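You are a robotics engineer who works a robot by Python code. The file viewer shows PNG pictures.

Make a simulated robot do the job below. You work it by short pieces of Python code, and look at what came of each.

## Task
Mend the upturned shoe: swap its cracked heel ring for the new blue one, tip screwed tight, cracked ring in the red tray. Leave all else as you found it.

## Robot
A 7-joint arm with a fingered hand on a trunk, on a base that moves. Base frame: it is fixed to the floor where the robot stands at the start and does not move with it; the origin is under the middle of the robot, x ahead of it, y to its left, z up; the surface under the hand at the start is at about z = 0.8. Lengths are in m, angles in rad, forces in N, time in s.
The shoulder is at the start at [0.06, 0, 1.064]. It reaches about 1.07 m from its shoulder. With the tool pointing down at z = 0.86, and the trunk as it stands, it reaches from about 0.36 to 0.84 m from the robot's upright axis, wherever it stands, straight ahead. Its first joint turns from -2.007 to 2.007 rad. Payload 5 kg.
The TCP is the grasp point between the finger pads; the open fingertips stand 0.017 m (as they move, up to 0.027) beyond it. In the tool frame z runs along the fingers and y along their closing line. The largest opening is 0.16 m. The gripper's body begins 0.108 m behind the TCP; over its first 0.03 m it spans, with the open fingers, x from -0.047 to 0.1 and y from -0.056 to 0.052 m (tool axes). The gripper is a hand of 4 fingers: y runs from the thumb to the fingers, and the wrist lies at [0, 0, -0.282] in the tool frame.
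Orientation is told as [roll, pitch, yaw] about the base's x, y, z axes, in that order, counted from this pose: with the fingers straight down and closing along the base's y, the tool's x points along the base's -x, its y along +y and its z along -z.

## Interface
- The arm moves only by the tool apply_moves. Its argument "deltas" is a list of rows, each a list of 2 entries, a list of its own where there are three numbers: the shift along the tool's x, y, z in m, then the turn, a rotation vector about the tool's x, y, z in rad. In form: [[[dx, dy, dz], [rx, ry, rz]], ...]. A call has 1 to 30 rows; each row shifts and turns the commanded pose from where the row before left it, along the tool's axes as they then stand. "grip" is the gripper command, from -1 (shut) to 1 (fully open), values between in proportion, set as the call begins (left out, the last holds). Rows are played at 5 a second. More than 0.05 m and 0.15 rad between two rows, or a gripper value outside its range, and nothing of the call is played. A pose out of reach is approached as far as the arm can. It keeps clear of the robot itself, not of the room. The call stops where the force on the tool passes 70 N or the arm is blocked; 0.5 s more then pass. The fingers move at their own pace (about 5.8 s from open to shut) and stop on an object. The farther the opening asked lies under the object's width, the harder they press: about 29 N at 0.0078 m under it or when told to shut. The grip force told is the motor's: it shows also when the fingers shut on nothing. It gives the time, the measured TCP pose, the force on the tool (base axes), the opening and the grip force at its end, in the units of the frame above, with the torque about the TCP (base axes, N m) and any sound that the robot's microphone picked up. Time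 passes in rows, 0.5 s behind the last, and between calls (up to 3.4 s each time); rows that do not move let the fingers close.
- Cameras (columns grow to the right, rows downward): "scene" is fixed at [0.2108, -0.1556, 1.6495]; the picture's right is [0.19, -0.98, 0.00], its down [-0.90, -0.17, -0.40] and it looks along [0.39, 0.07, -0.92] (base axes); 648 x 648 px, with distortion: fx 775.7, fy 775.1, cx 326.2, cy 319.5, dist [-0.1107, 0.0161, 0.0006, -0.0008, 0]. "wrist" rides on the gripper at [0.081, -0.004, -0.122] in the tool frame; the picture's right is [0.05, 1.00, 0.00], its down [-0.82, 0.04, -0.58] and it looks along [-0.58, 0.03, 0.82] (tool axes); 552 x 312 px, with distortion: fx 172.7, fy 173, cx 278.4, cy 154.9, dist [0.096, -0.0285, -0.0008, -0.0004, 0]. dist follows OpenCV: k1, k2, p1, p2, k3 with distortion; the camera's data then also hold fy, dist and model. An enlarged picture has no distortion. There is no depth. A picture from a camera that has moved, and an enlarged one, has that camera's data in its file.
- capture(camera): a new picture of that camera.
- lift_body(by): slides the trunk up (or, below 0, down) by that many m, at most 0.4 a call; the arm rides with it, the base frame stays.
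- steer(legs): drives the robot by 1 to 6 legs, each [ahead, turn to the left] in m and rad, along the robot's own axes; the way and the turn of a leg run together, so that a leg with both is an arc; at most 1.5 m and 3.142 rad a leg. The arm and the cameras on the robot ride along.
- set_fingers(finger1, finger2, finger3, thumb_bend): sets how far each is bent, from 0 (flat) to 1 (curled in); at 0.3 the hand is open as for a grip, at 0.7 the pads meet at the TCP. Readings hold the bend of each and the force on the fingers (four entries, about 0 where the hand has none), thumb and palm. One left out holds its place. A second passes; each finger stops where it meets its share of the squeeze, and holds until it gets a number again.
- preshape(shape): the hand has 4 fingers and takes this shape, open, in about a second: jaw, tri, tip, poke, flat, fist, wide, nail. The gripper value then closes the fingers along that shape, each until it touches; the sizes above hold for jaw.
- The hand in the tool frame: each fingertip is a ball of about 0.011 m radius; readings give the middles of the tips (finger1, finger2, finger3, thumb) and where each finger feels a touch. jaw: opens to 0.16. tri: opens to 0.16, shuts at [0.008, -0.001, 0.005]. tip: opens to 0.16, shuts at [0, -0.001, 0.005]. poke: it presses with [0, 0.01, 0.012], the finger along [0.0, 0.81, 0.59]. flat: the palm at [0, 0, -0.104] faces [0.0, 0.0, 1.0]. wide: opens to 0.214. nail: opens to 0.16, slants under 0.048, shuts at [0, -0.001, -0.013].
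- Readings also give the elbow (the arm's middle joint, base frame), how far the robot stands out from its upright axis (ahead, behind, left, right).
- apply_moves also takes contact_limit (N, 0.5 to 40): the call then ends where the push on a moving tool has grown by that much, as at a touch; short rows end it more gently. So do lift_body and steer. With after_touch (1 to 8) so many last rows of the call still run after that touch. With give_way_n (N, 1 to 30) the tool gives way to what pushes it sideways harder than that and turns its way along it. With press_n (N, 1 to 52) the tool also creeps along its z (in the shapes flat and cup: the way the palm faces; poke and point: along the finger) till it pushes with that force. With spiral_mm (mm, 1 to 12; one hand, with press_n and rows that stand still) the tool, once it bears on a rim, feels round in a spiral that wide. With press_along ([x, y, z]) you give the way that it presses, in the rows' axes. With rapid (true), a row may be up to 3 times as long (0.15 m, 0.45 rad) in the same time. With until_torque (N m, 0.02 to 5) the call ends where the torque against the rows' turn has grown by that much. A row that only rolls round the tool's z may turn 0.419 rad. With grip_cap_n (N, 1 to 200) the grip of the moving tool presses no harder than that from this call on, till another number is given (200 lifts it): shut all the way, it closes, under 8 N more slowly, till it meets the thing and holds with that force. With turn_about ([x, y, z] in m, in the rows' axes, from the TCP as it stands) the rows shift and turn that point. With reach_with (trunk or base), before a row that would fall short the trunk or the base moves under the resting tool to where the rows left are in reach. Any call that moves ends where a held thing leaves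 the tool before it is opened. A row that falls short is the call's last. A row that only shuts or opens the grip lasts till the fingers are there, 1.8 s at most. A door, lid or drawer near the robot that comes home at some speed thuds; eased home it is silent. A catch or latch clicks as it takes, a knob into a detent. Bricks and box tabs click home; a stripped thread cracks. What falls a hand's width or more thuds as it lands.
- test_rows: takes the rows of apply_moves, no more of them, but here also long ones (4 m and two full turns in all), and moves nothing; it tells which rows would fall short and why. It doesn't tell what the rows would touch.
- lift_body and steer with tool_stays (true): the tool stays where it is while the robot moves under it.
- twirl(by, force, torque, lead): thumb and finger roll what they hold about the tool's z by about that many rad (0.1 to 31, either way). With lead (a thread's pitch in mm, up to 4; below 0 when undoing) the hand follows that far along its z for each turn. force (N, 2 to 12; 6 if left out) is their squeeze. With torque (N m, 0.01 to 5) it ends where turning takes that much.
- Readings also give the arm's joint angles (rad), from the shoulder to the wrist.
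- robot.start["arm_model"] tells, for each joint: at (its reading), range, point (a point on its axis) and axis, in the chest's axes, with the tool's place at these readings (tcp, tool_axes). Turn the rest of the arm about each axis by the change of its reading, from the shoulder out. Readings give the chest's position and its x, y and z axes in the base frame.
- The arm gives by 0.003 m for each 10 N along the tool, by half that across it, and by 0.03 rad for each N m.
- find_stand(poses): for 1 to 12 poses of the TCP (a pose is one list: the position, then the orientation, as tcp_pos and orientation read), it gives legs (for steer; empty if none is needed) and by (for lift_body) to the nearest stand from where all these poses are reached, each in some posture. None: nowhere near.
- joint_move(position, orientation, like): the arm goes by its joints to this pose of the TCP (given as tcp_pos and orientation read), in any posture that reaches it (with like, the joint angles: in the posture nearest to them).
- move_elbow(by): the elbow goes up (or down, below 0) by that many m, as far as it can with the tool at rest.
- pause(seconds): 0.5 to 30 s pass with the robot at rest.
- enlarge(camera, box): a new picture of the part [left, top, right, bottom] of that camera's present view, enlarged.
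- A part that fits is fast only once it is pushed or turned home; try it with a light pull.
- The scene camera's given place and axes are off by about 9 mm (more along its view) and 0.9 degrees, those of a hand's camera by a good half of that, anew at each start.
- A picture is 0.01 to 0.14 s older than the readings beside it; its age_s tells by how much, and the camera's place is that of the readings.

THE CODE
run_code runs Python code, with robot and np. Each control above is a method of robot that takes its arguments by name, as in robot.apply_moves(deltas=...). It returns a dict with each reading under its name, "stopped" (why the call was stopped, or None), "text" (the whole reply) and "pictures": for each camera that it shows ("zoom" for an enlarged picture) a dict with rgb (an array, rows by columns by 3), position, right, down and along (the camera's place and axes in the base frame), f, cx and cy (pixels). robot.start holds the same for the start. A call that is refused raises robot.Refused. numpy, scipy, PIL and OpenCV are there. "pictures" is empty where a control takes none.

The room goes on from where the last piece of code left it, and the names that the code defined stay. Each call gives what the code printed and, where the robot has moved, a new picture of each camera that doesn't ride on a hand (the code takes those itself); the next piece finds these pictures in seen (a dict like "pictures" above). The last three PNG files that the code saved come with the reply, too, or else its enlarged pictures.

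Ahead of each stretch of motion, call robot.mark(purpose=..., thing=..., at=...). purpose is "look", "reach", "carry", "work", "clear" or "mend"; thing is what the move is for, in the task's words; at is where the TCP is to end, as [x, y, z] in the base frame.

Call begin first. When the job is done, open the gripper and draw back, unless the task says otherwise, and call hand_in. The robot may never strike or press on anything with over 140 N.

Request:
begin()

```text
The code runs in /workdir/runs/start0.
time_s: 0.0
tcp_pos: [0.6151, 0.0873, 1.0247]
orientation: [-0.002, 0.0, 0.0]
contact_force: [0.1, 0.3, 0.1]
moment: [0.01, -0.01, 0.01]
gripper_width: 0.1601
grasp_force: 0.0
shape: jaw
bend: [0.3, 0.3, 0.3, 0.3]
finger forces: [0.0, 0.1, 0.1, 0.1, 0.0, 0.0]
fingertips: [[0.0306, 0.0903, 0.0072], [0.0003, 0.0902, 0.0067], [-0.0305, 0.0903, 0.0075], [0.0002, -0.0925, 0.0037]]
joint angles: [-0.007, 0.386, 0.194, 1.552, -0.489, 1.435, -1.768]
elbow: [0.2443, 0.0093, 1.4068]
trunk travel left (down, up): [-0.673, 0.317]
robot x, y, heading: [-0.0002, 0.002, 0.0]
stands out: [0.668, 0.302, 0.345, 0.345]
chest position: [0.0007, 0.0001, 1.0639]
chest axes: [[1.0, 0.0, -0.0001], [0.0, 1.0, -0.0001], [0.0001, 0.0001, 1.0]]
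at 0 s; pictures: scene
```

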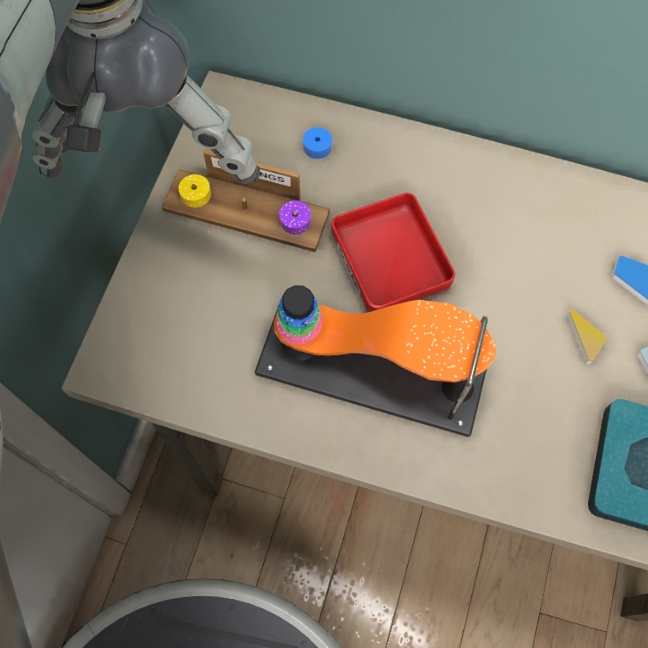

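```python
from PIL import Image
print(robot.start.keys())
for k,v in robot.start['pictures'].items():
    print(k,{a:b for a,b in v.items() if a!='rgb'})
print(robot.start['arm_model'])
r=robot.enlarge(camera='scene',box=[245,265,353,373]); zh=r['pictures']['zoom']; print({a:b for a,b in zh.items() if a!='rgb'})
Image.fromarray(zh['rgb']).save('heel.png')
r=robot.enlarge(camera='scene',box=[150,100,350,300]); zr=r['pictures']['zoom']
Image.fromarray(zr['rgb']).save('rack.png')
r=robot.capture(camera='wrist'); w0=r['pictures']['wrist']; print({a:b for a,b in w0.items() if a!='rgb'})
Image.fromarray(w0['rgb']).resize((1104,624),Image.LANCZOS).save('w.png')
```

```text
dict_keys(['stopped', 'text', 'time_s', 'tcp_pos', 'orientation', 'contact_force', 'moment', 'gripper_width', 'grasp_force', 'shape', 'bend', 'finger forces', 'fingertips', 'joint angles', 'elbow', 'trunk travel left (down, up)', 'robot x, y, heading', 'stands out', 'chest position', 'chest axes', 'pictures', 'arm_model'])
scene {'position': array([ 0.2108, -0.1556,  1.6495]), 'right': array([ 0.1886, -0.9821,  0.    ]), 'down': array([-0.902 , -0.1732, -0.3956]), 'along': array([ 0.3885,  0.0746, -0.9184]), 'f': 775.7, 'cx': 326.2, 'cy': 319.5, 'fy': 775.1, 'dist': array([-0.1107,  0.0161,  0.0006, -0.0008,  0.    ]), 'model': 'radial', 'age_s': 0.041}
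wrist {'position': array([0.5349, 0.0823, 1.1477]), 'right': array([-5.360e-02,  9.986e-01,  4.000e-04]), 'down': array([0.8157, 0.0436, 0.577 ]), 'along': array([ 0.5761,  0.0313, -0.8168]), 'f': 172.7, 'cx': 278.4, 'cy': 154.9, 'fy': 173.0, 'dist': array([ 0.096 , -0.0285, -0.0008, -0.0004,  0.    ]), 'model': 'radial', 'age_s': 0.034}
{'at': [-0.00681, 0.38589, 0.19443, 1.55195, -0.48904, 1.43431, -1.76767], 'range': [[-1.95477, 1.95477], [-0.31416, 2.70526], [-2.56563, 2.56563], [0.03491, 2.56563], [-2.86234, 2.86234], [-2.86234, 2.86234], [-3.00197, 3.00197]], 'point': [[0.0599, -0.0001, -0.0999], [0.0599, -0.0001, 0.0001], [0.1036, 0.0002, 0.1076], [0.2414, 0.0087, 0.3439], [0.3707, 0.0338, 0.3366], [0.6152, 0.087, 0.2425], [0.6152, 0.0871, 0.1725]], 'axis': [[0.0001, 0.0001, -1.0], [-0.0067, 1.0, 0.0001], [0.3763, 0.0025, 0.9265], [-0.1855, 0.9799, 0.0728], [0.9146, 0.1993, -0.3518], [0.1695, 0.8493, -0.4999], [0.0005, 0.0002, -1.0]], 'slides': [False, False, False, False, False, False, False], 'tcp': [0.6153, 0.0871, -0.0392], 'tool_axes': [[-1.0, -0.0001, -0.0005], [-0.0001, 1.0, 0.0002], [0.0005, 0.0002, -1.0]]}
{'position': array([ 0.2108, -0.1556,  1.6495]), 'right': array([ 0.1886, -0.9821,  0.    ]), 'down': array([-0.902 , -0.1732, -0.3956]), 'along': array([ 0.3885,  0.0746, -0.9184]), 'f': 4642.3, 'cx': 486.9, 'cy': 326.9, 'age_s': 0.041}
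{'position': array([0.5349, 0.0823, 1.1477]), 'right': array([-5.360e-02,  9.986e-01,  4.000e-04]), 'down': array([0.8157, 0.0436, 0.577 ]), 'along': array([ 0.5761,  0.0313, -0.8168]), 'f': 172.7, 'cx': 278.4, 'cy': 154.9, 'fy': 173.0, 'dist': array([ 0.096 , -0.0285, -0.0008, -0.0004,  0.    ]), 'model': 'radial', 'age_s': 0.034}
at 0 s; pictures: heel.png, rack.png, w.png
```

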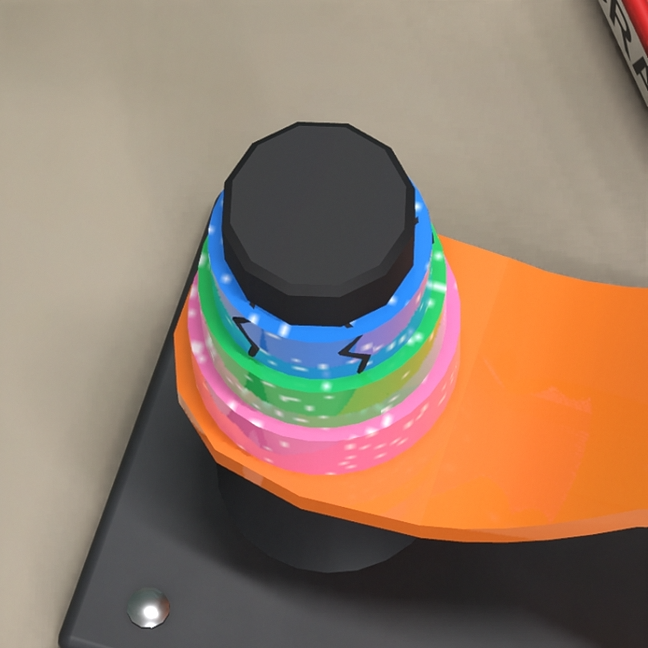

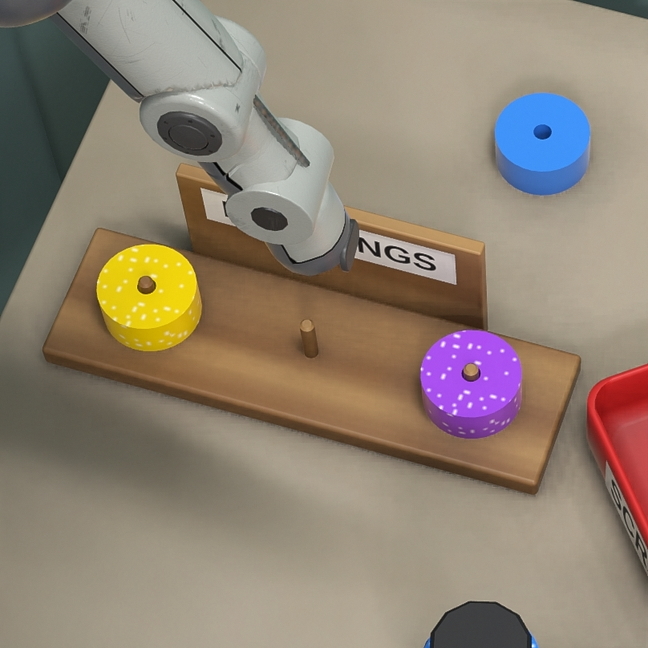

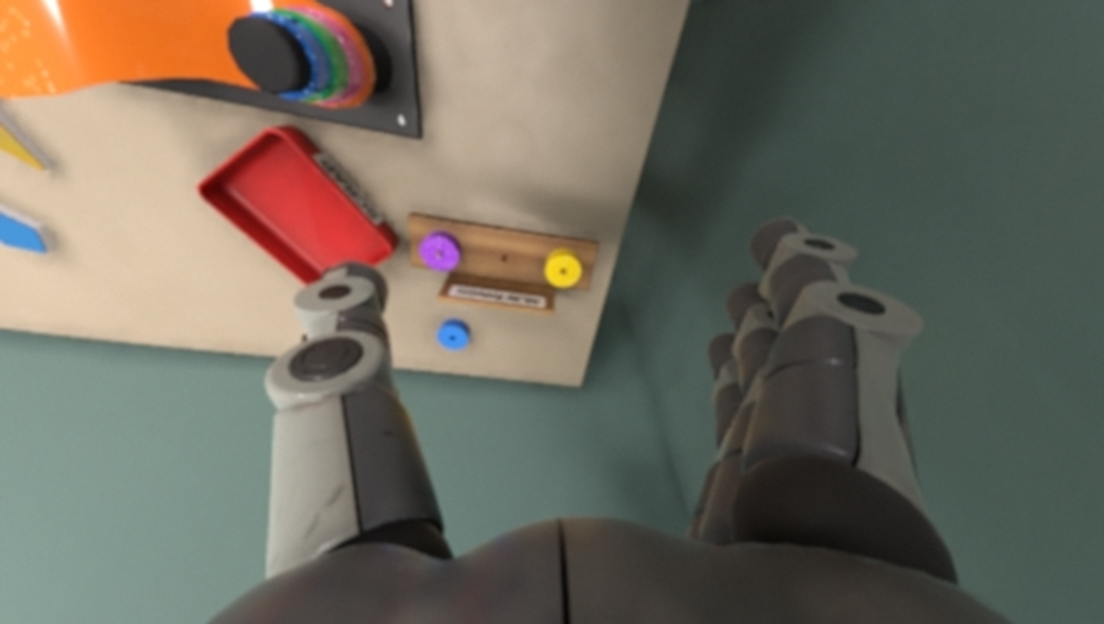

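```python
def Z(cam,box,name=None):
    r=robot.enlarge(camera=cam,box=box); z=r['pictures']['zoom']
    if name: Image.fromarray(z['rgb']).save(name)
    return z
zb=Z('scene',[263,89,371,197],'blue.png')
wz1=Z('wrist',[100,0,210,70],'wheel.png')
wz2=Z('wrist',[190,95,310,185],'wrack.png')
for z in (zb,wz1,wz2): print(z['rgb'].shape,{a:b for a,b in z.items() if a!='rgb'})
```

```text
(648, 648, 3) {'position': array([ 0.2108, -0.1556,  1.6495]), 'right': array([ 0.1886, -0.9821,  0.    ]), 'down': array([-0.902 , -0.1732, -0.3956]), 'along': array([ 0.3885,  0.0746, -0.9184]), 'f': 4556.1, 'cx': 378.2, 'cy': 1370.0, 'age_s': 0.041}
(315, 552, 3) {'position': array([0.5349, 0.0823, 1.1477]), 'right': array([-5.360e-02,  9.986e-01,  4.000e-04]), 'down': array([0.8157, 0.0436, 0.577 ]), 'along': array([ 0.5761,  0.0313, -0.8168]), 'f': 815.1, 'cx': 819.6, 'cy': 686.4, 'age_s': 0.034}
(315, 552, 3) {'position': array([0.5349, 0.0823, 1.1477]), 'right': array([-5.360e-02,  9.986e-01,  4.000e-04]), 'down': array([0.8157, 0.0436, 0.577 ]), 'along': array([ 0.5761,  0.0313, -0.8168]), 'f': 611.5, 'cx': 373.1, 'cy': 208.5, 'age_s': 0.034}
at 0 s; pictures: blue.png, wheel.png, wrack.png
```

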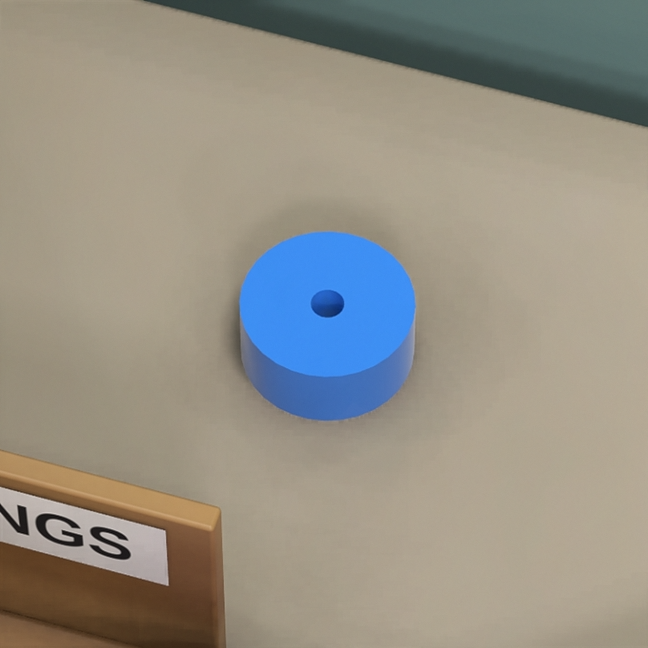

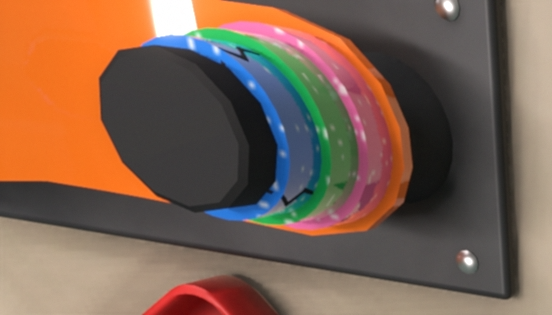

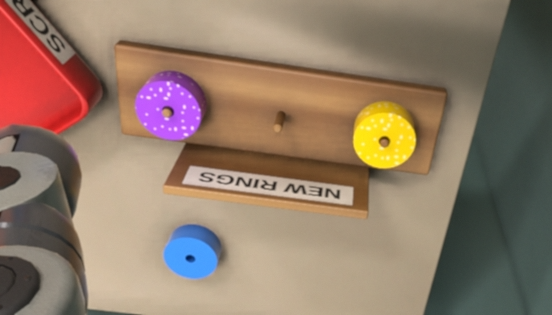

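```python
z1=Z('scene',[320,170,480,330],'tray.png')
z2=Z('scene',[348,230,648,530],'right.png')
z3=Z('scene',[240,220,510,490],'shoe.png')
```

```text
at 0 s; pictures: tray.png, right.png, shoe.png
```

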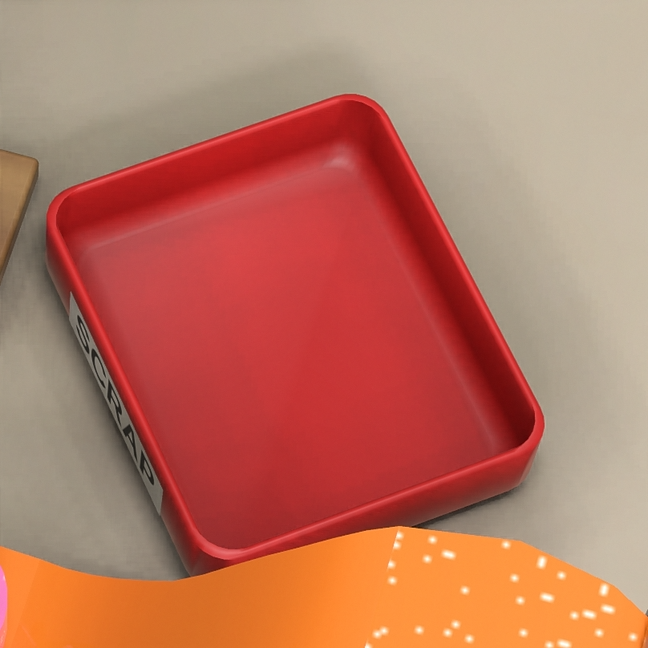

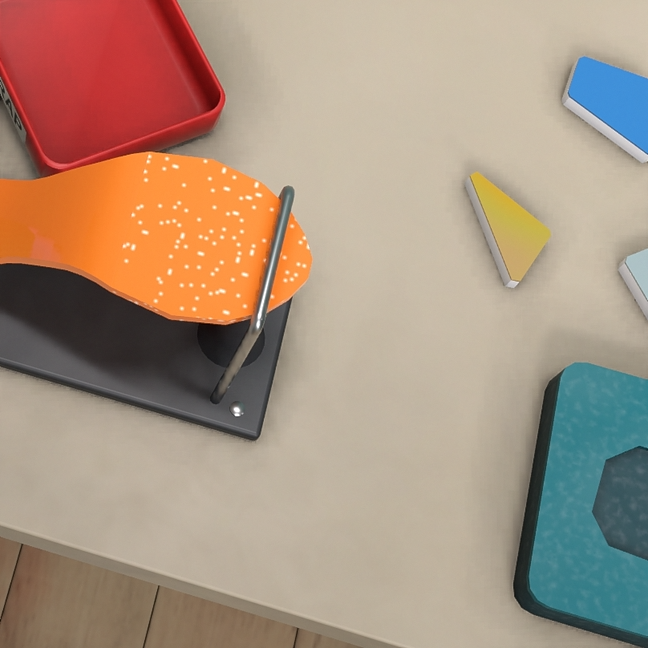

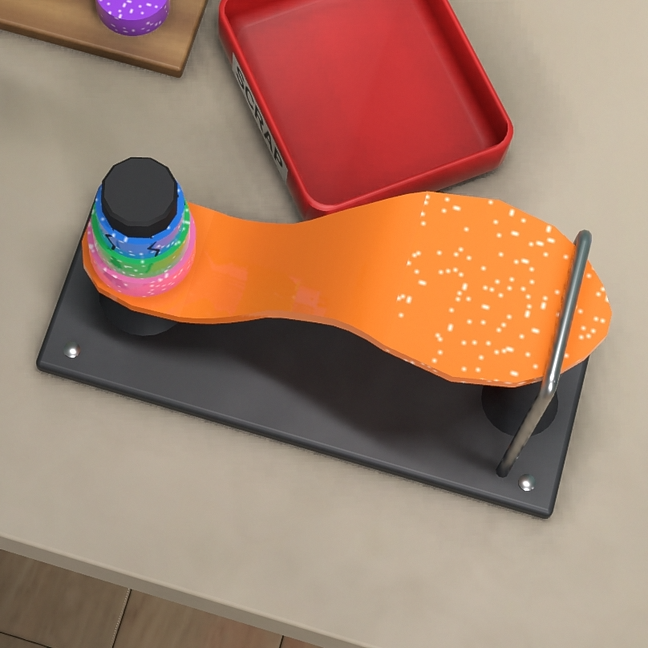

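```python
import cv2
from scipy.spatial.transform import Rotation as Rot
from scipy.optimize import least_squares
def ray(p,u,v):
    if 'dist' in p:
        K=np.array([[p['f'],0,p['cx']],[0,p['fy'],p['cy']],[0,0,1]])
        x,y=cv2.undistortPointsIter(np.array([[[u,v]]],float),K,np.array(p['dist']),None,None,(3,100,1e-9))[0,0]
    else:
        x,y=(u-p['cx'])/p['f'],(v-p['cy'])/p['f']
    d=x*p['right']+y*p['down']+p['along']
    return np.array(p['position']),d/np.linalg.norm(d)
def proj(p,X):
    X=np.atleast_2d(X)-p['position']
    c=np.stack([X@p['right'],X@p['down'],X@p['along']],1)
    if 'dist' in p:
        K=np.array([[p['f'],0,p['cx']],[0,p['fy'],p['cy']],[0,0,1]])
        return cv2.projectPoints(c,np.zeros(3),np.zeros(3),K,np.array(p['dist']))[0][:,0]
    return np.stack([c[:,0]/c[:,2]*p['f']+p['cx'],c[:,1]/c[:,2]*p['f']+p['cy']],1)
def tri(*rs):
    A=np.zeros((3,3));b=np.zeros(3)
    for o,d in rs:
        M=np.eye(3)-np.outer(d,d);A+=M;b+=M@o
    X=np.linalg.solve(A,b)
    return X,[np.linalg.norm(np.cross(X-o,d)) for o,d in rs]
def onz(p,u,v,z):
    o,d=ray(p,u,v); return o+d*(z-o[2])/d[2]
np.set_printoptions(precision=4,suppress=True)
F={'blue':((zb,327.5,303.5),(wz2,190.5,258.5)),'yel':((zr,146,283),(wz2,384.5,142.5)),'pur':((zr,471.5,370),(wz2,166.5,113)),'mid':((zr,307,325),(wz2,278.5,128)),
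'tip':((zh,319,204),(wz1,171,128)),'screw':((zh,148,607),(wz1,447,8)),
'rackNL':((zr,43,351),(wz2,447,91)),'rackNR':((zr,537,484),(wz2,116,43)),'rackFR':((zr,581,356),(wz2,121,133)),'signR':((zr,486,243),(wz2,164,192))}
for k,(a,b) in F.items():
    print(k,*tri(ray(*a),ray(*b)))
```

```text
blue [ 0.811  -0.0289  0.8227] [np.float64(0.0016020100327866125), np.float64(0.0016020100327862662)]
yel [0.6892 0.0974 0.8621] [np.float64(0.0034891383880735222), np.float64(0.00348913838807343)]
pur [ 0.6932 -0.0255  0.832 ] [np.float64(0.0037748735341107853), np.float64(0.0037748735341107576)]
mid [0.6947 0.0388 0.8417] [np.float64(0.0033424122110000316), np.float64(0.0033424122109999956)]
tip [ 0.5422 -0.065   0.9179] [np.float64(0.004700375655508156), np.float64(0.004700375655508137)]
screw [ 0.5076 -0.0373  0.7961] [np.float64(0.008056196898516044), np.float64(0.008056196898516062)]
rackNL [0.6639 0.1313 0.8457] [np.float64(0.005527300759502085), np.float64(0.005527300759502098)]
rackNR [ 0.6639 -0.0571  0.8048] [np.float64(0.004025966882281522), np.float64(0.004025966882281611)]
rackFR [ 0.7197 -0.0631  0.8107] [np.float64(0.0034580218475438727), np.float64(0.003458021847543896)]
signR [ 0.7286 -0.024   0.8627] [np.float64(0.0019134244599337434), np.float64(0.001913424459933851)]
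at 0 s; pictures: none, as the robot has not moved
```

```python
import time
def mosaic(cam,box=None,zoom=5,name=None):
    W,H=(552,312) if cam=='wrist' else (648,648)
    f0=172.7 if cam=='wrist' else 775.7
    if box is None: box=[0,0,W,H]
    tw,th=W/zoom,H/zoom
    nx=max(1,int(np.ceil((box[2]-box[0]-tw)/(tw*0.85)))+1); ny=max(1,int(np.ceil((box[3]-box[1]-th)/(th*0.85)))+1)
    T=[]
    for y in np.linspace(box[1],box[3]-th,ny):
        for x in np.linspace(box[0],box[2]-tw,nx):
            T.append(robot.enlarge(camera=cam,box=[int(round(x)),int(round(y)),int(round(x+tw)),int(round(y+th))])['pictures']['zoom'])
    f=f0*zoom
    xs=[(-t['cx']/t['f'],(t['rgb'].shape[1]-1-t['cx'])/t['f']) for t in T]; ys=[(-t['cy']/t['f'],(t['rgb'].shape[0]-1-t['cy'])/t['f']) for t in T]
    cx=-np.min(xs)*f; cy=-np.min(ys)*f; w=int(np.max(xs)*f+cx); h=int(np.max(ys)*f+cy)
    acc=np.zeros((h,w,3),np.float32); wt=np.zeros((h,w),np.float32)
    for t in T:
        s=f/t['f']; M=np.array([[s,0,cx-s*t['cx']],[0,s,cy-s*t['cy']]])
        hh,ww=t['rgb'].shape[:2]
        m=np.outer(np.minimum(np.arange(hh),np.arange(hh)[::-1]),np.minimum(np.arange(ww),np.arange(ww)[::-1])).astype(np.float32)
        mw=cv2.warpAffine(m,M,(w,h)); acc+=cv2.warpAffine(t['rgb'].astype(np.float32),M,(w,h),borderMode=cv2.BORDER_REPLICATE)*mw[...,None]; wt+=mw
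    p={k:T[0][k] for k in('position','right','down','along')}; p.update(f=f,cx=cx,cy=cy,rgb=(acc/np.maximum(wt,1e-6)[...,None]).clip(0,255).astype(np.uint8))
    if name: Image.fromarray(p['rgb']).save(name)
    return p
t=time.time()
M0=mosaic('wrist',[0,0,552,240],4,'M0.png'); print(time.time()-t,M0['rgb'].shape)
S0=mosaic('scene',None,3,'S0.png'); print(time.time()-t,S0['rgb'].shape)
R0=np.diag([-1.,1,-1])
def Rm(o): return Rot.from_euler('xyz',o).as_matrix()@R0
st=robot.start
M0['st']=st
def rowsto(p0,Ra,pts):
    rows=[]
    for p,Rb in pts:
        rows.append([list(map(float,Ra.T@(np.array(p)-p0))),list(map(float,Rot.from_matrix(Ra.T@Rb).as_rotvec()))]); p0=np.array(p);Ra=Rb
    return rows
print(robot.test_rows(deltas=rowsto(np.array(st['tcp_pos']),Rm(st['orientation']),[((0.542,-0.065,0.98),R0),((0.542,-0.065,0.91),R0),((0.55,0.04,0.91),R0),((0.55,0.04,0.81),R0),((0.68,-0.15,0.92),R0),((0.68,-0.15,0.82),R0),((0.82,-0.03,0.92),R0),((0.82,-0.03,0.81),R0)]))['text'])
```

```text
6.2498650550842285 (952, 2190, 3)
16.666706562042236 (2025, 2023, 3)
every row is in reach
fingertips at the last pose, as now bent (base frame): [[0.79, 0.06, 0.803], [0.82, 0.06, 0.803], [0.85, 0.06, 0.803], [0.82, -0.122, 0.806]]
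at 0 s; pictures: scene
```

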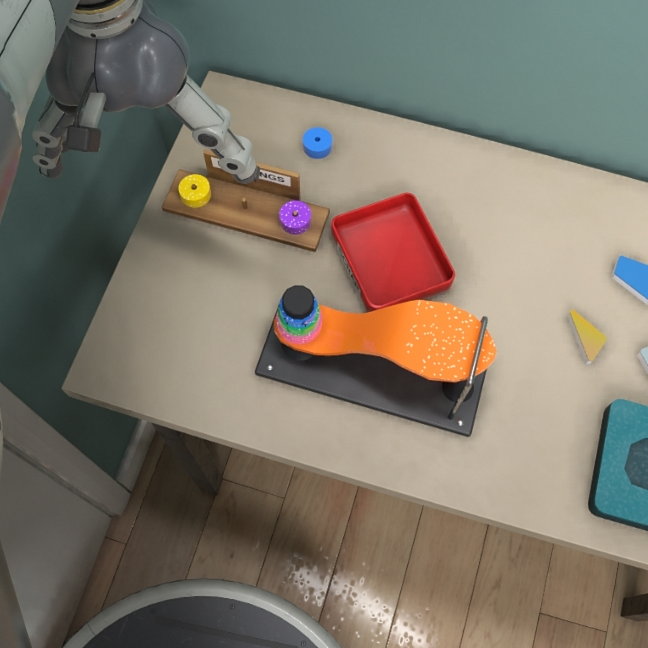

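View /workdir/runs/start0/M0.png

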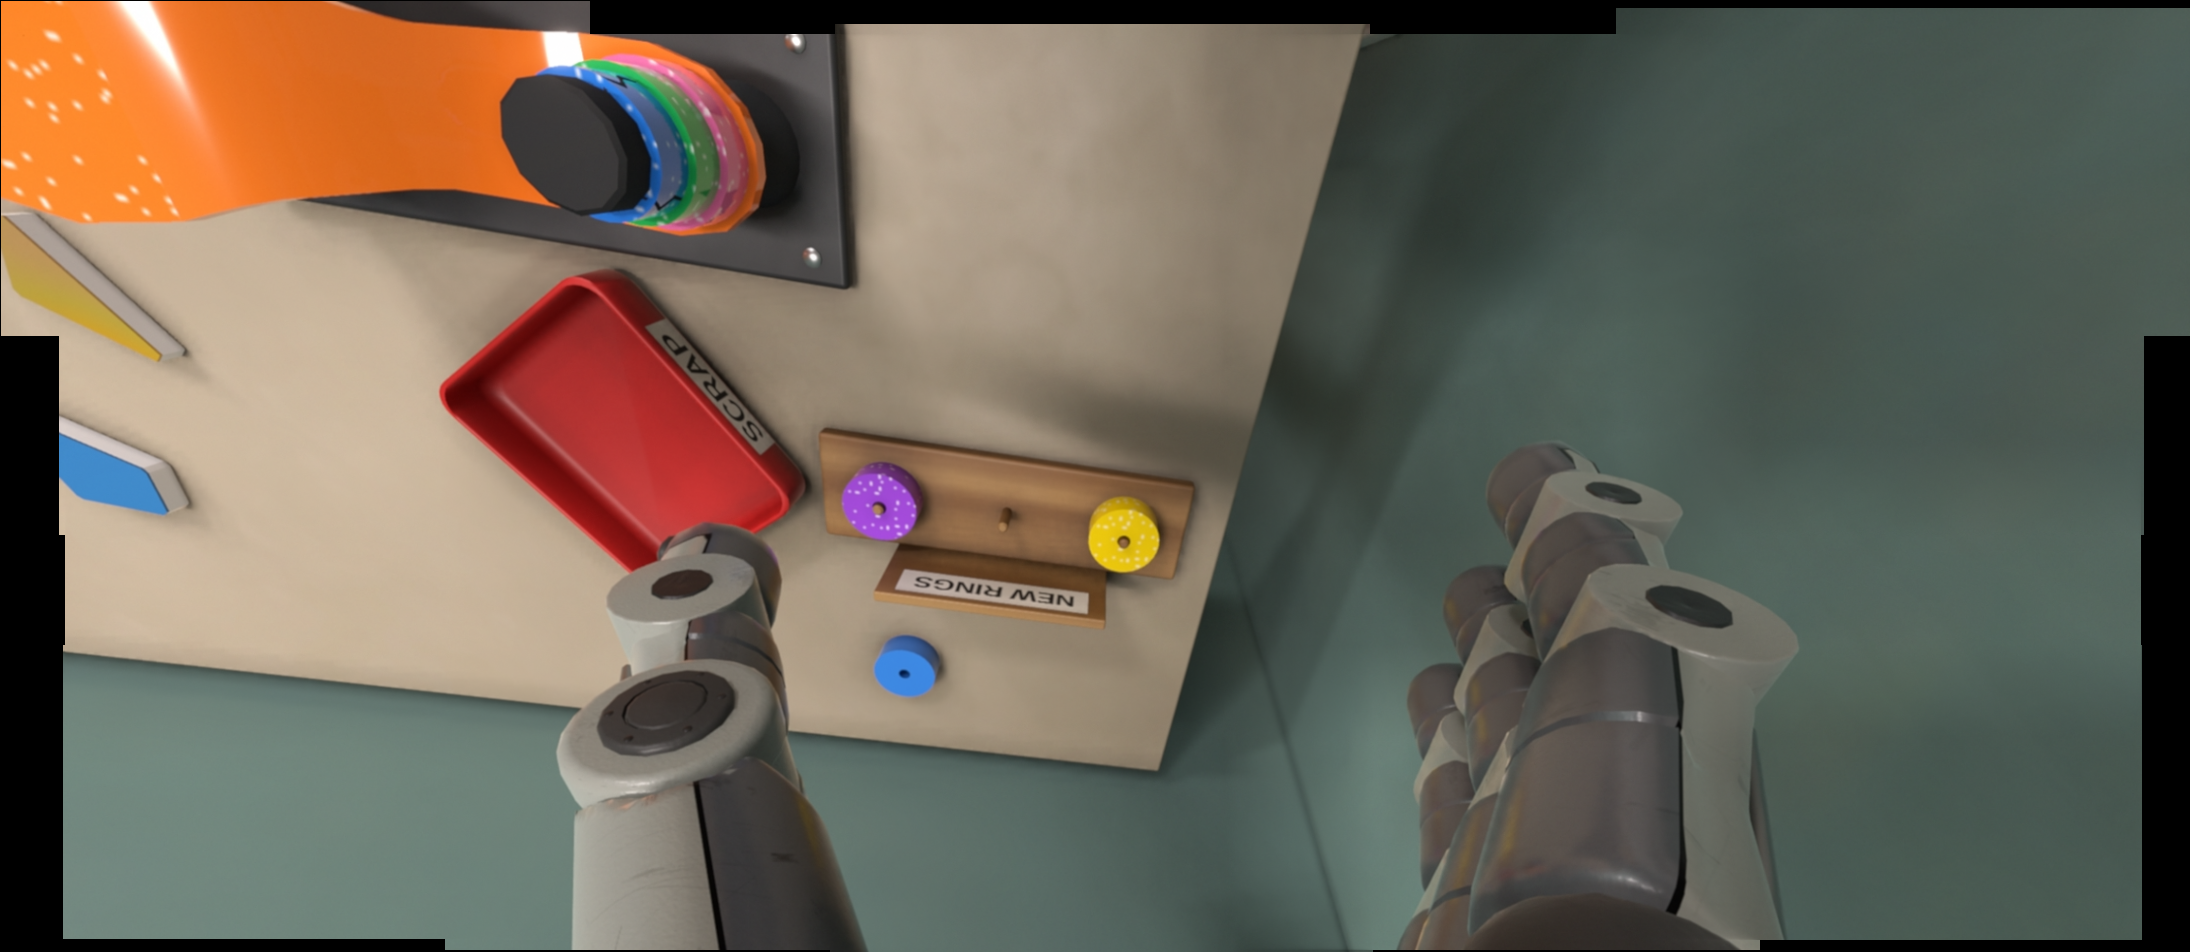

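View /workdir/runs/start0/S0.png

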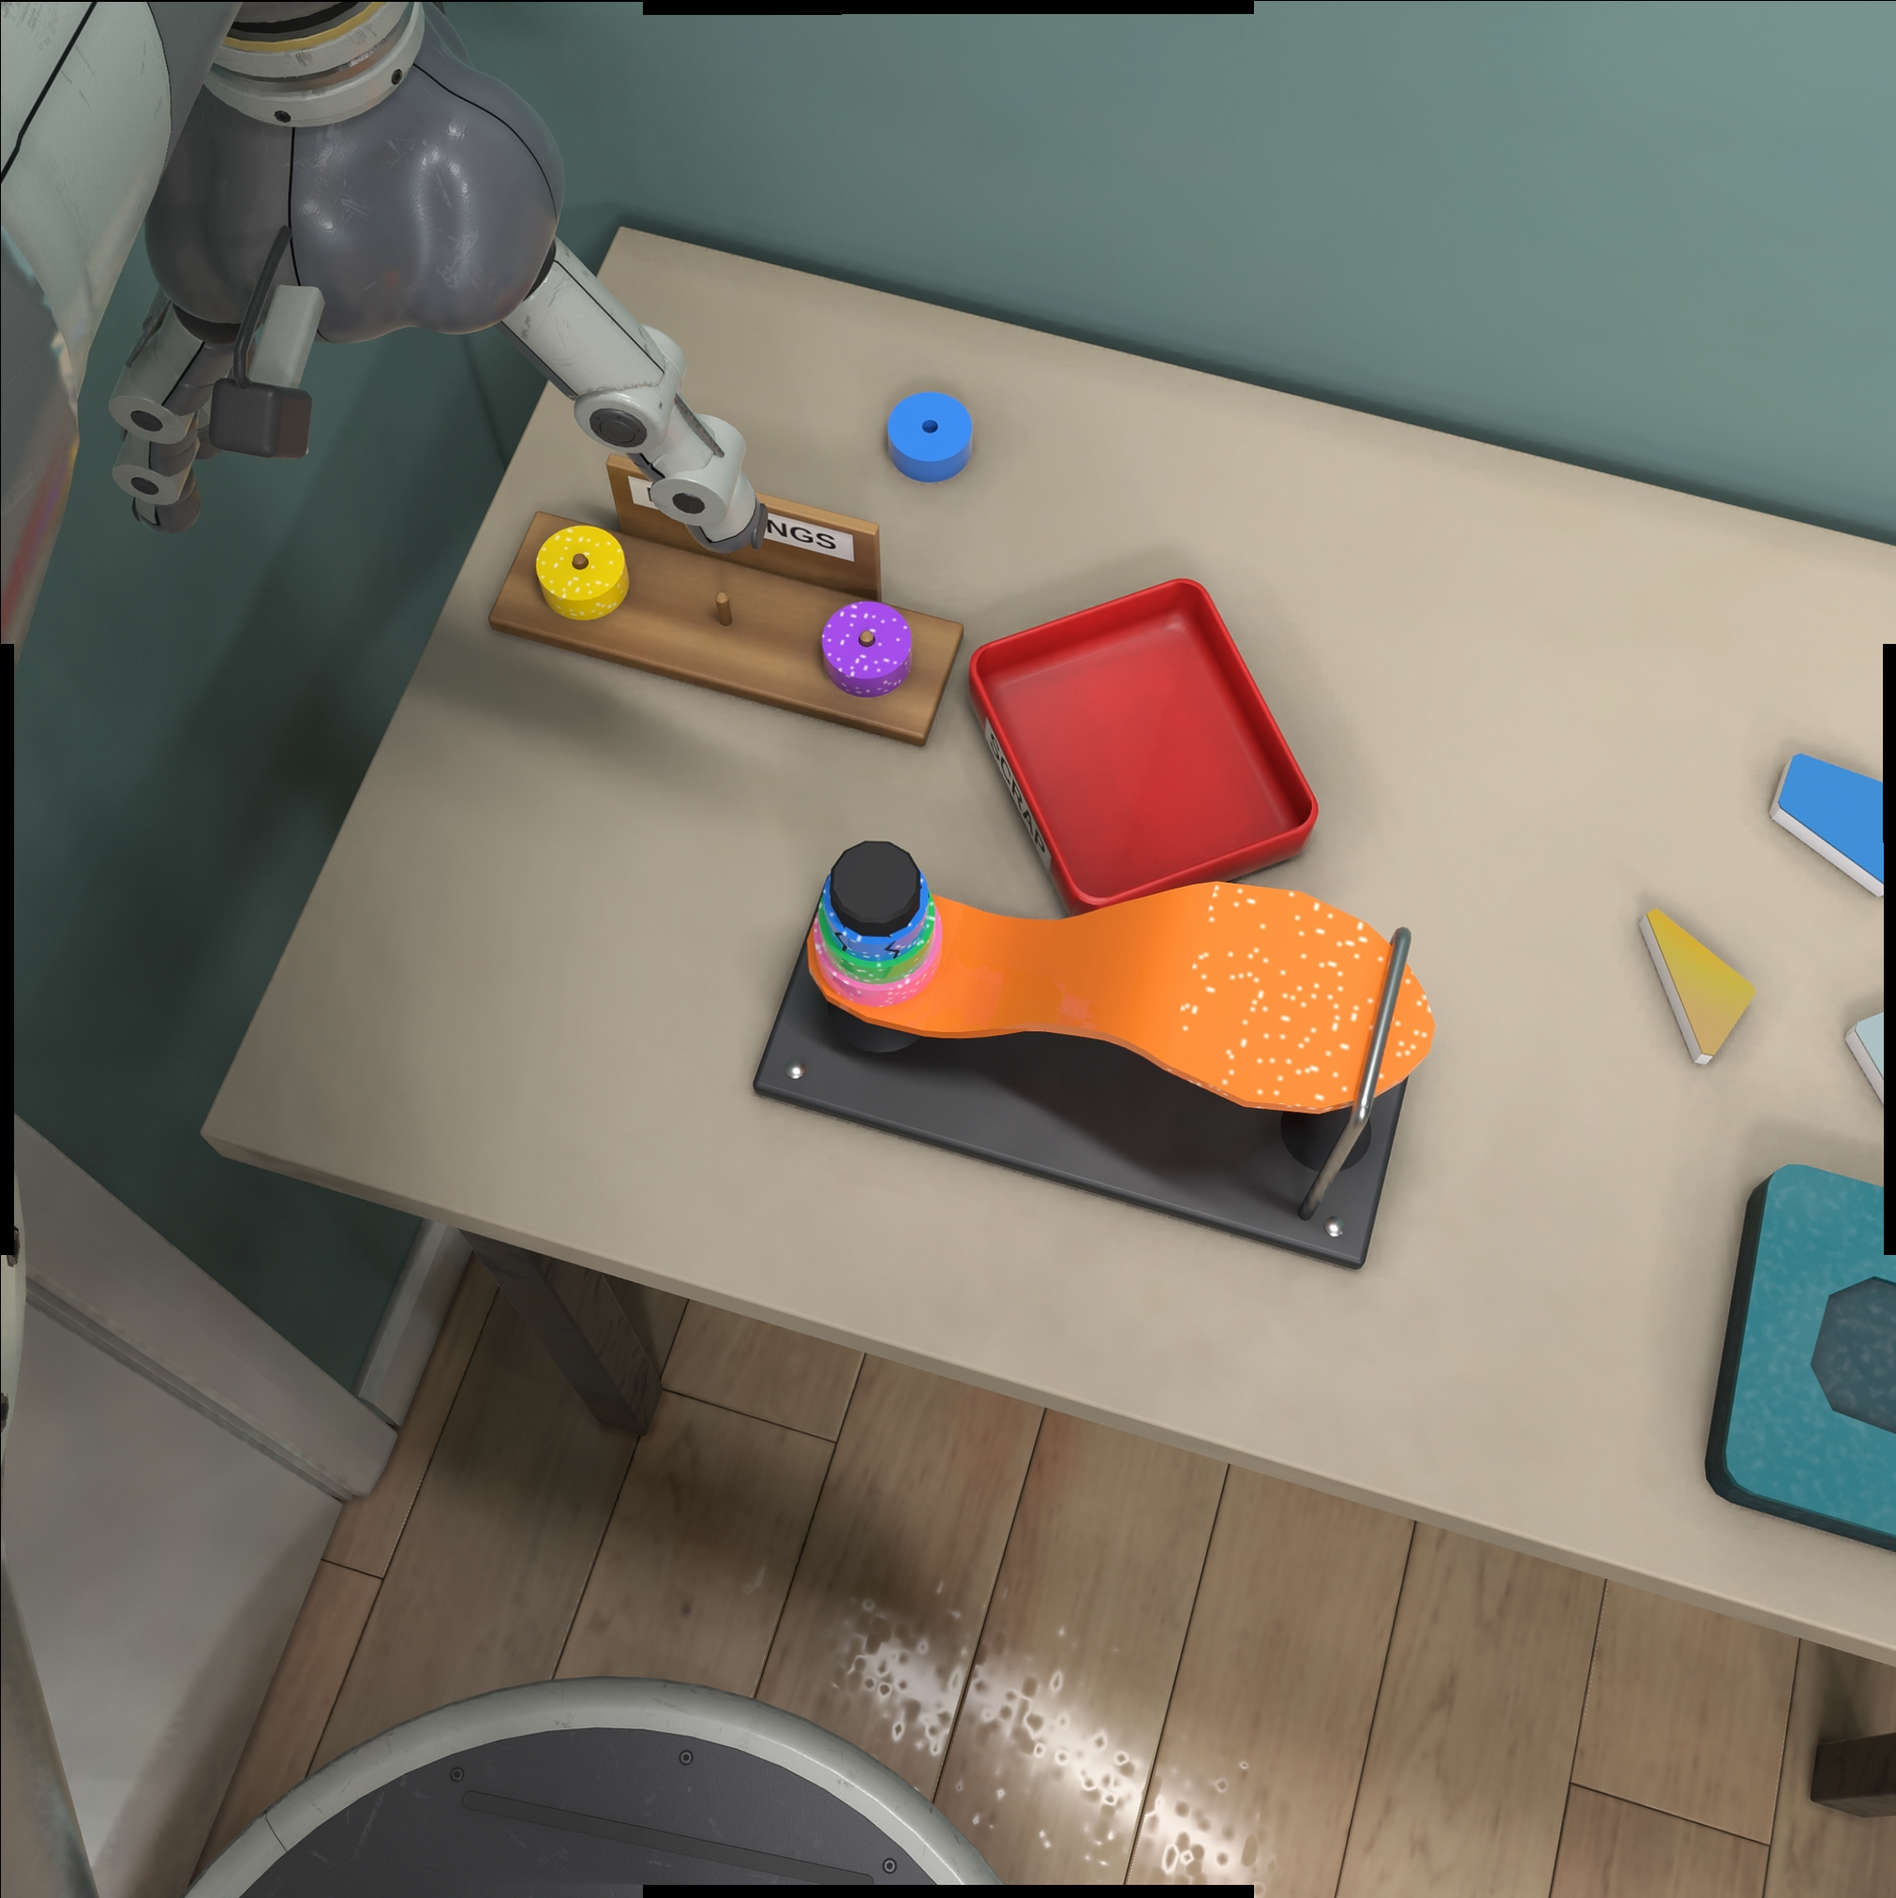

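```python
from scipy.spatial.transform import Slerp
from scipy.ndimage import gaussian_filter1d
cur=robot.start
def show(r):
    global cur
    cur=r
    print(r['text'])
def G(w): return float(np.clip(w/0.08-1,-1,1))
def pose(): return np.array(cur['tcp_pos']),Rm(cur['orientation'])
def path(wps,R1=None,v=0.16,blend=0.02,start=None,tail=0,nmin=2):
    p0,Ra=pose() if start is None else start
    if R1 is None: R1=Ra
    P=np.array([p0]+[np.array(w,float) for w in wps])
    s=np.r_[0,np.cumsum(np.linalg.norm(np.diff(P,axis=0),axis=1))]; L=max(s[-1],1e-6)
    N=1000; u=np.linspace(0,L,N); Q=np.stack([np.interp(u,s,P[:,i]) for i in range(3)],1)
    if len(wps)>1 and blend>0:
        E=np.vstack([2*Q[0]-Q[:0:-1],Q,2*Q[-1]-Q[-2::-1]]); Q=gaussian_filter1d(E,blend/L*N,axis=0)[N-1:2*N-1]
    s=np.r_[0,np.cumsum(np.linalg.norm(np.diff(Q,axis=0),axis=1))]; L=max(s[-1],1e-9)
    ang=np.linalg.norm(Rot.from_matrix(Ra.T@R1).as_rotvec())
    n=int(max(nmin,np.ceil(1.5*L/(v*0.2)),np.ceil(1.5*ang/0.13)))
    t=np.arange(1,n+1)/n; e=3*t**2-2*t**3
    sl=Slerp([0,1],Rot.from_matrix([Ra,R1]))
    pts=[([np.interp(x*L,s,Q[:,i]) for i in range(3)],sl(min(x,1)).as_matrix()) for x in e]
    return rowsto(p0,Ra,pts)+[[[0,0,0],[0,0,0]]]*tail
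robot.mark(purpose='reach',thing='heel tip',at=[0.542,-0.065,0.91])
show(robot.preshape(shape='tip'))
show(robot.apply_moves(deltas=path([(0.545,-0.058,1.0),(0.542,-0.065,0.965)],R0),grip=G(0.07)))
M1=mosaic('wrist',[0,0,552,240],4,'M1.png'); M1['st']=cur
```

```text
time_s: 0.9
tcp_pos: [0.6152, 0.0873, 1.0247]
orientation: [-0.002, 0.0, 0.0]
contact_force: [-0.2, 0.3, 1.1]
moment: [0.0, 0.0, 0.01]
gripper_width: 0.1601
grasp_force: 0.0
shape: tip
bend: [0.01, 0.3, 0.01, 0.25]
finger forces: [0.1, 0.0, 0.1, 0.0, 0.0, 0.1]
fingertips: [[0.0298, 0.1238, -0.014], [0.0003, 0.0902, 0.0067], [-0.0293, 0.1238, -0.0138], [0.0, -0.0931, 0.0047]]
joint angles: [-0.007, 0.386, 0.194, 1.552, -0.489, 1.435, -1.768]
elbow: [0.2443, 0.0093, 1.4068]
trunk travel left (down, up): [-0.673, 0.317]
robot x, y, heading: [-0.0002, 0.002, 0.0]
stands out: [0.668, 0.302, 0.345, 0.345]
chest position: [0.0007, 0.0001, 1.0639]
chest axes: [[1.0, 0.0, -0.0001], [0.0, 1.0, -0.0001], [0.0001, 0.0001, 1.0]]
time_s: 3.2
tcp_pos: [0.5419, -0.0645, 0.9647]
orientation: [-0.002, 0.0, 0.0]
contact_force: [0.4, -0.4, 0.7]
moment: [-0.02, 0.03, -0.01]
gripper_width: 0.0675
grasp_force: 0.0
shape: tip
bend: [0.03, 0.54, 0.03, 0.52]
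finger forces: [0.1, 0.0, 0.0, 0.1, 0.0, 0.0]
fingertips: [[0.0302, 0.1224, -0.0125], [0.0005, 0.0438, 0.006], [-0.0295, 0.1232, -0.0129], [0.0, -0.0484, 0.0038]]
joint angles: [0.234, 0.257, 0.115, 1.894, -0.353, 1.164, -1.993]
elbow: [0.1939, -0.029, 1.427]
joints allow a turn about the tool's z of: [6.283, -1.047]
trunk travel left (down, up): [-0.673, 0.317]
robot x, y, heading: [-0.0002, 0.002, 0.0]
stands out: [0.604, 0.302, 0.345, 0.345]
chest position: [0.0008, 0.0, 1.0639]
chest axes: [[1.0, 0.0, -0.0002], [0.0, 1.0, 0.0], [0.0002, 0.0, 1.0]]
at 3 s; pictures: scene
```

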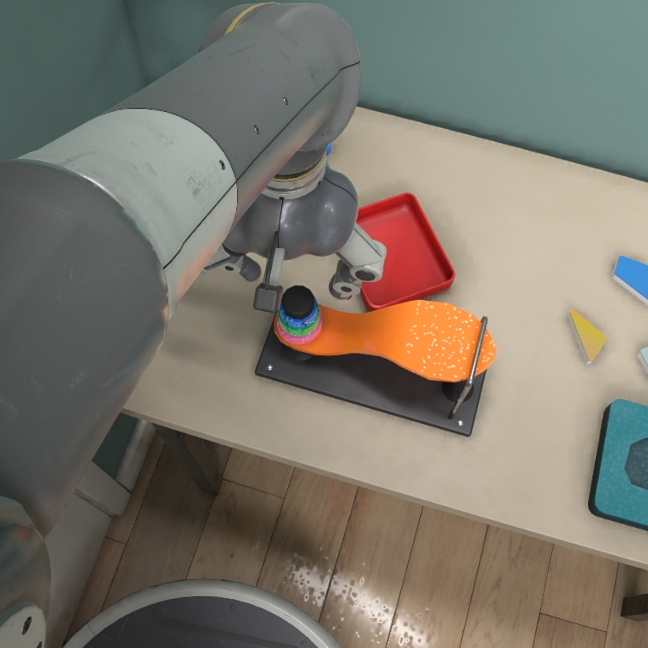

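View /workdir/runs/start0/M1.png

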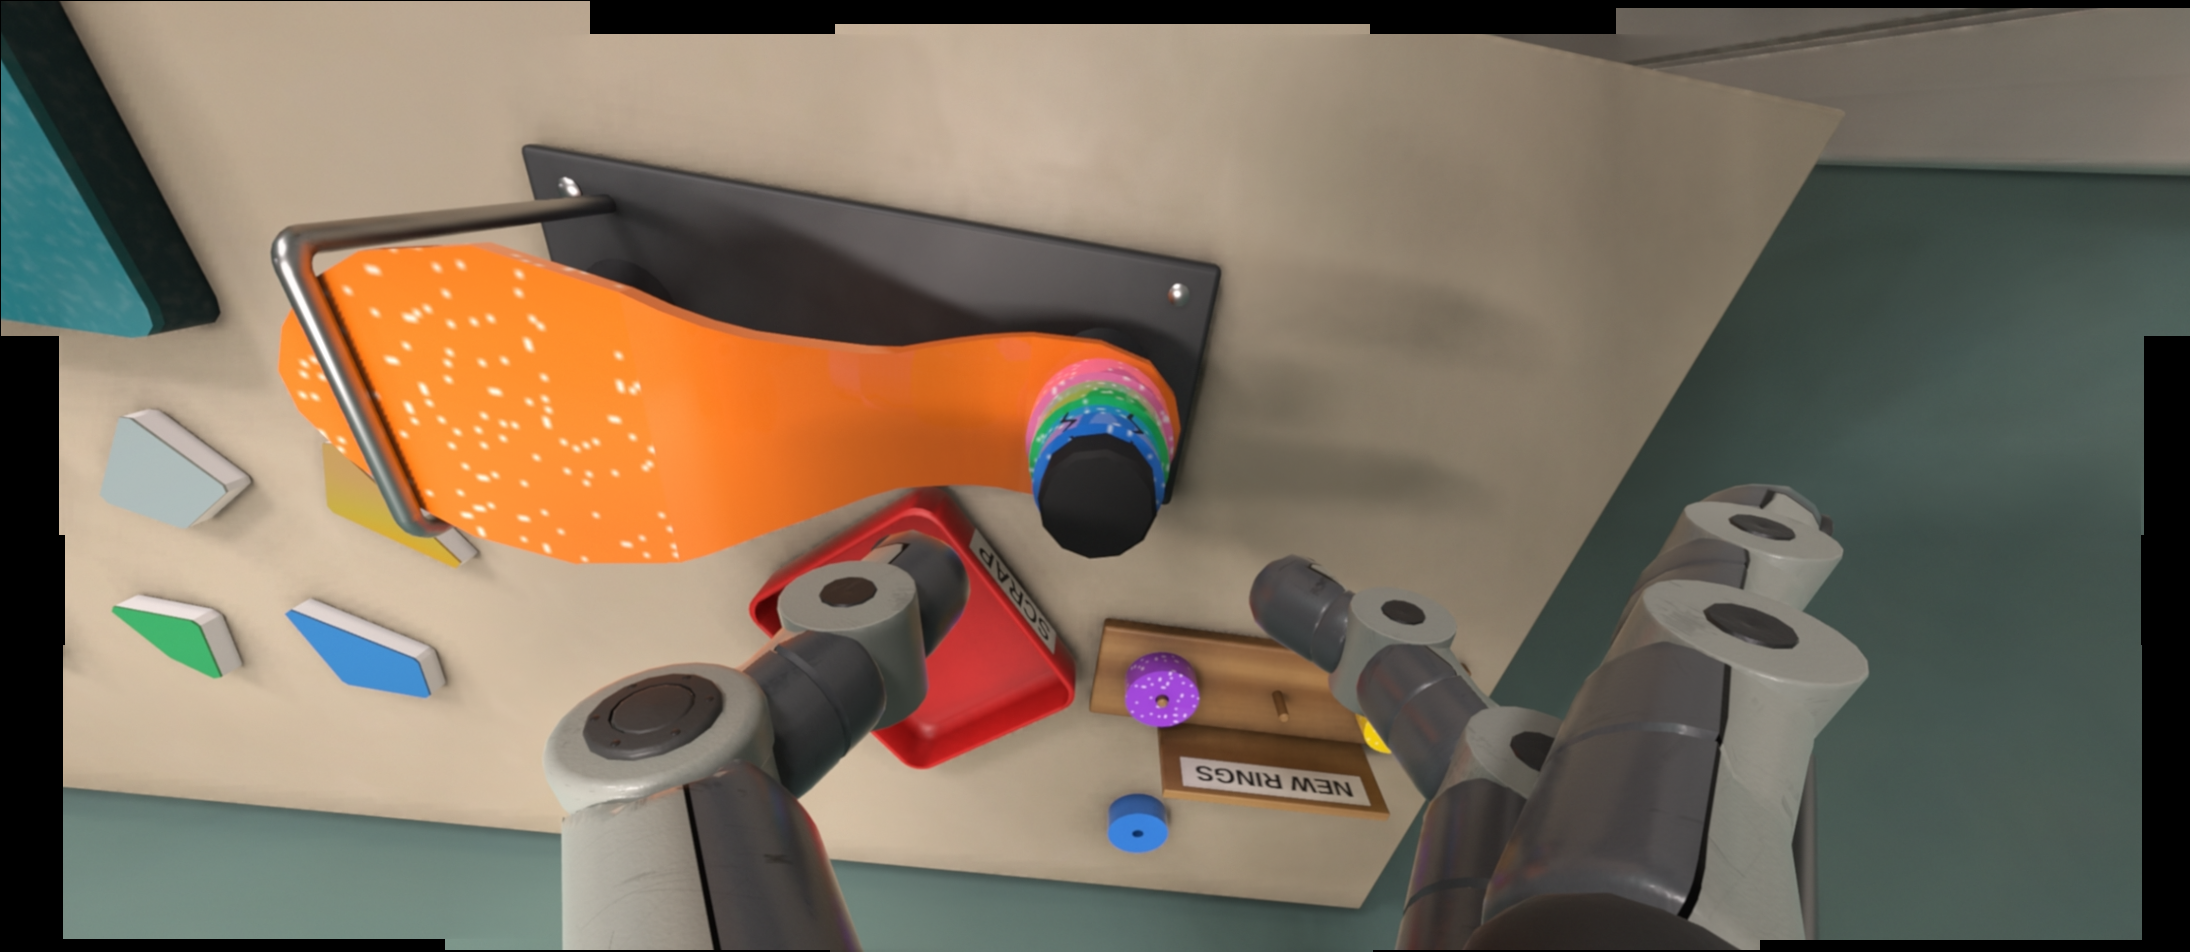

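```python
S1=mosaic('scene',[205,220,400,360],6,'S1.png'); S1['st']=cur; print(S1['rgb'].shape,M1['rgb'].shape)
```

```text
(843, 1174, 3) (952, 2190, 3)
at 3 s; pictures: S1.png
```

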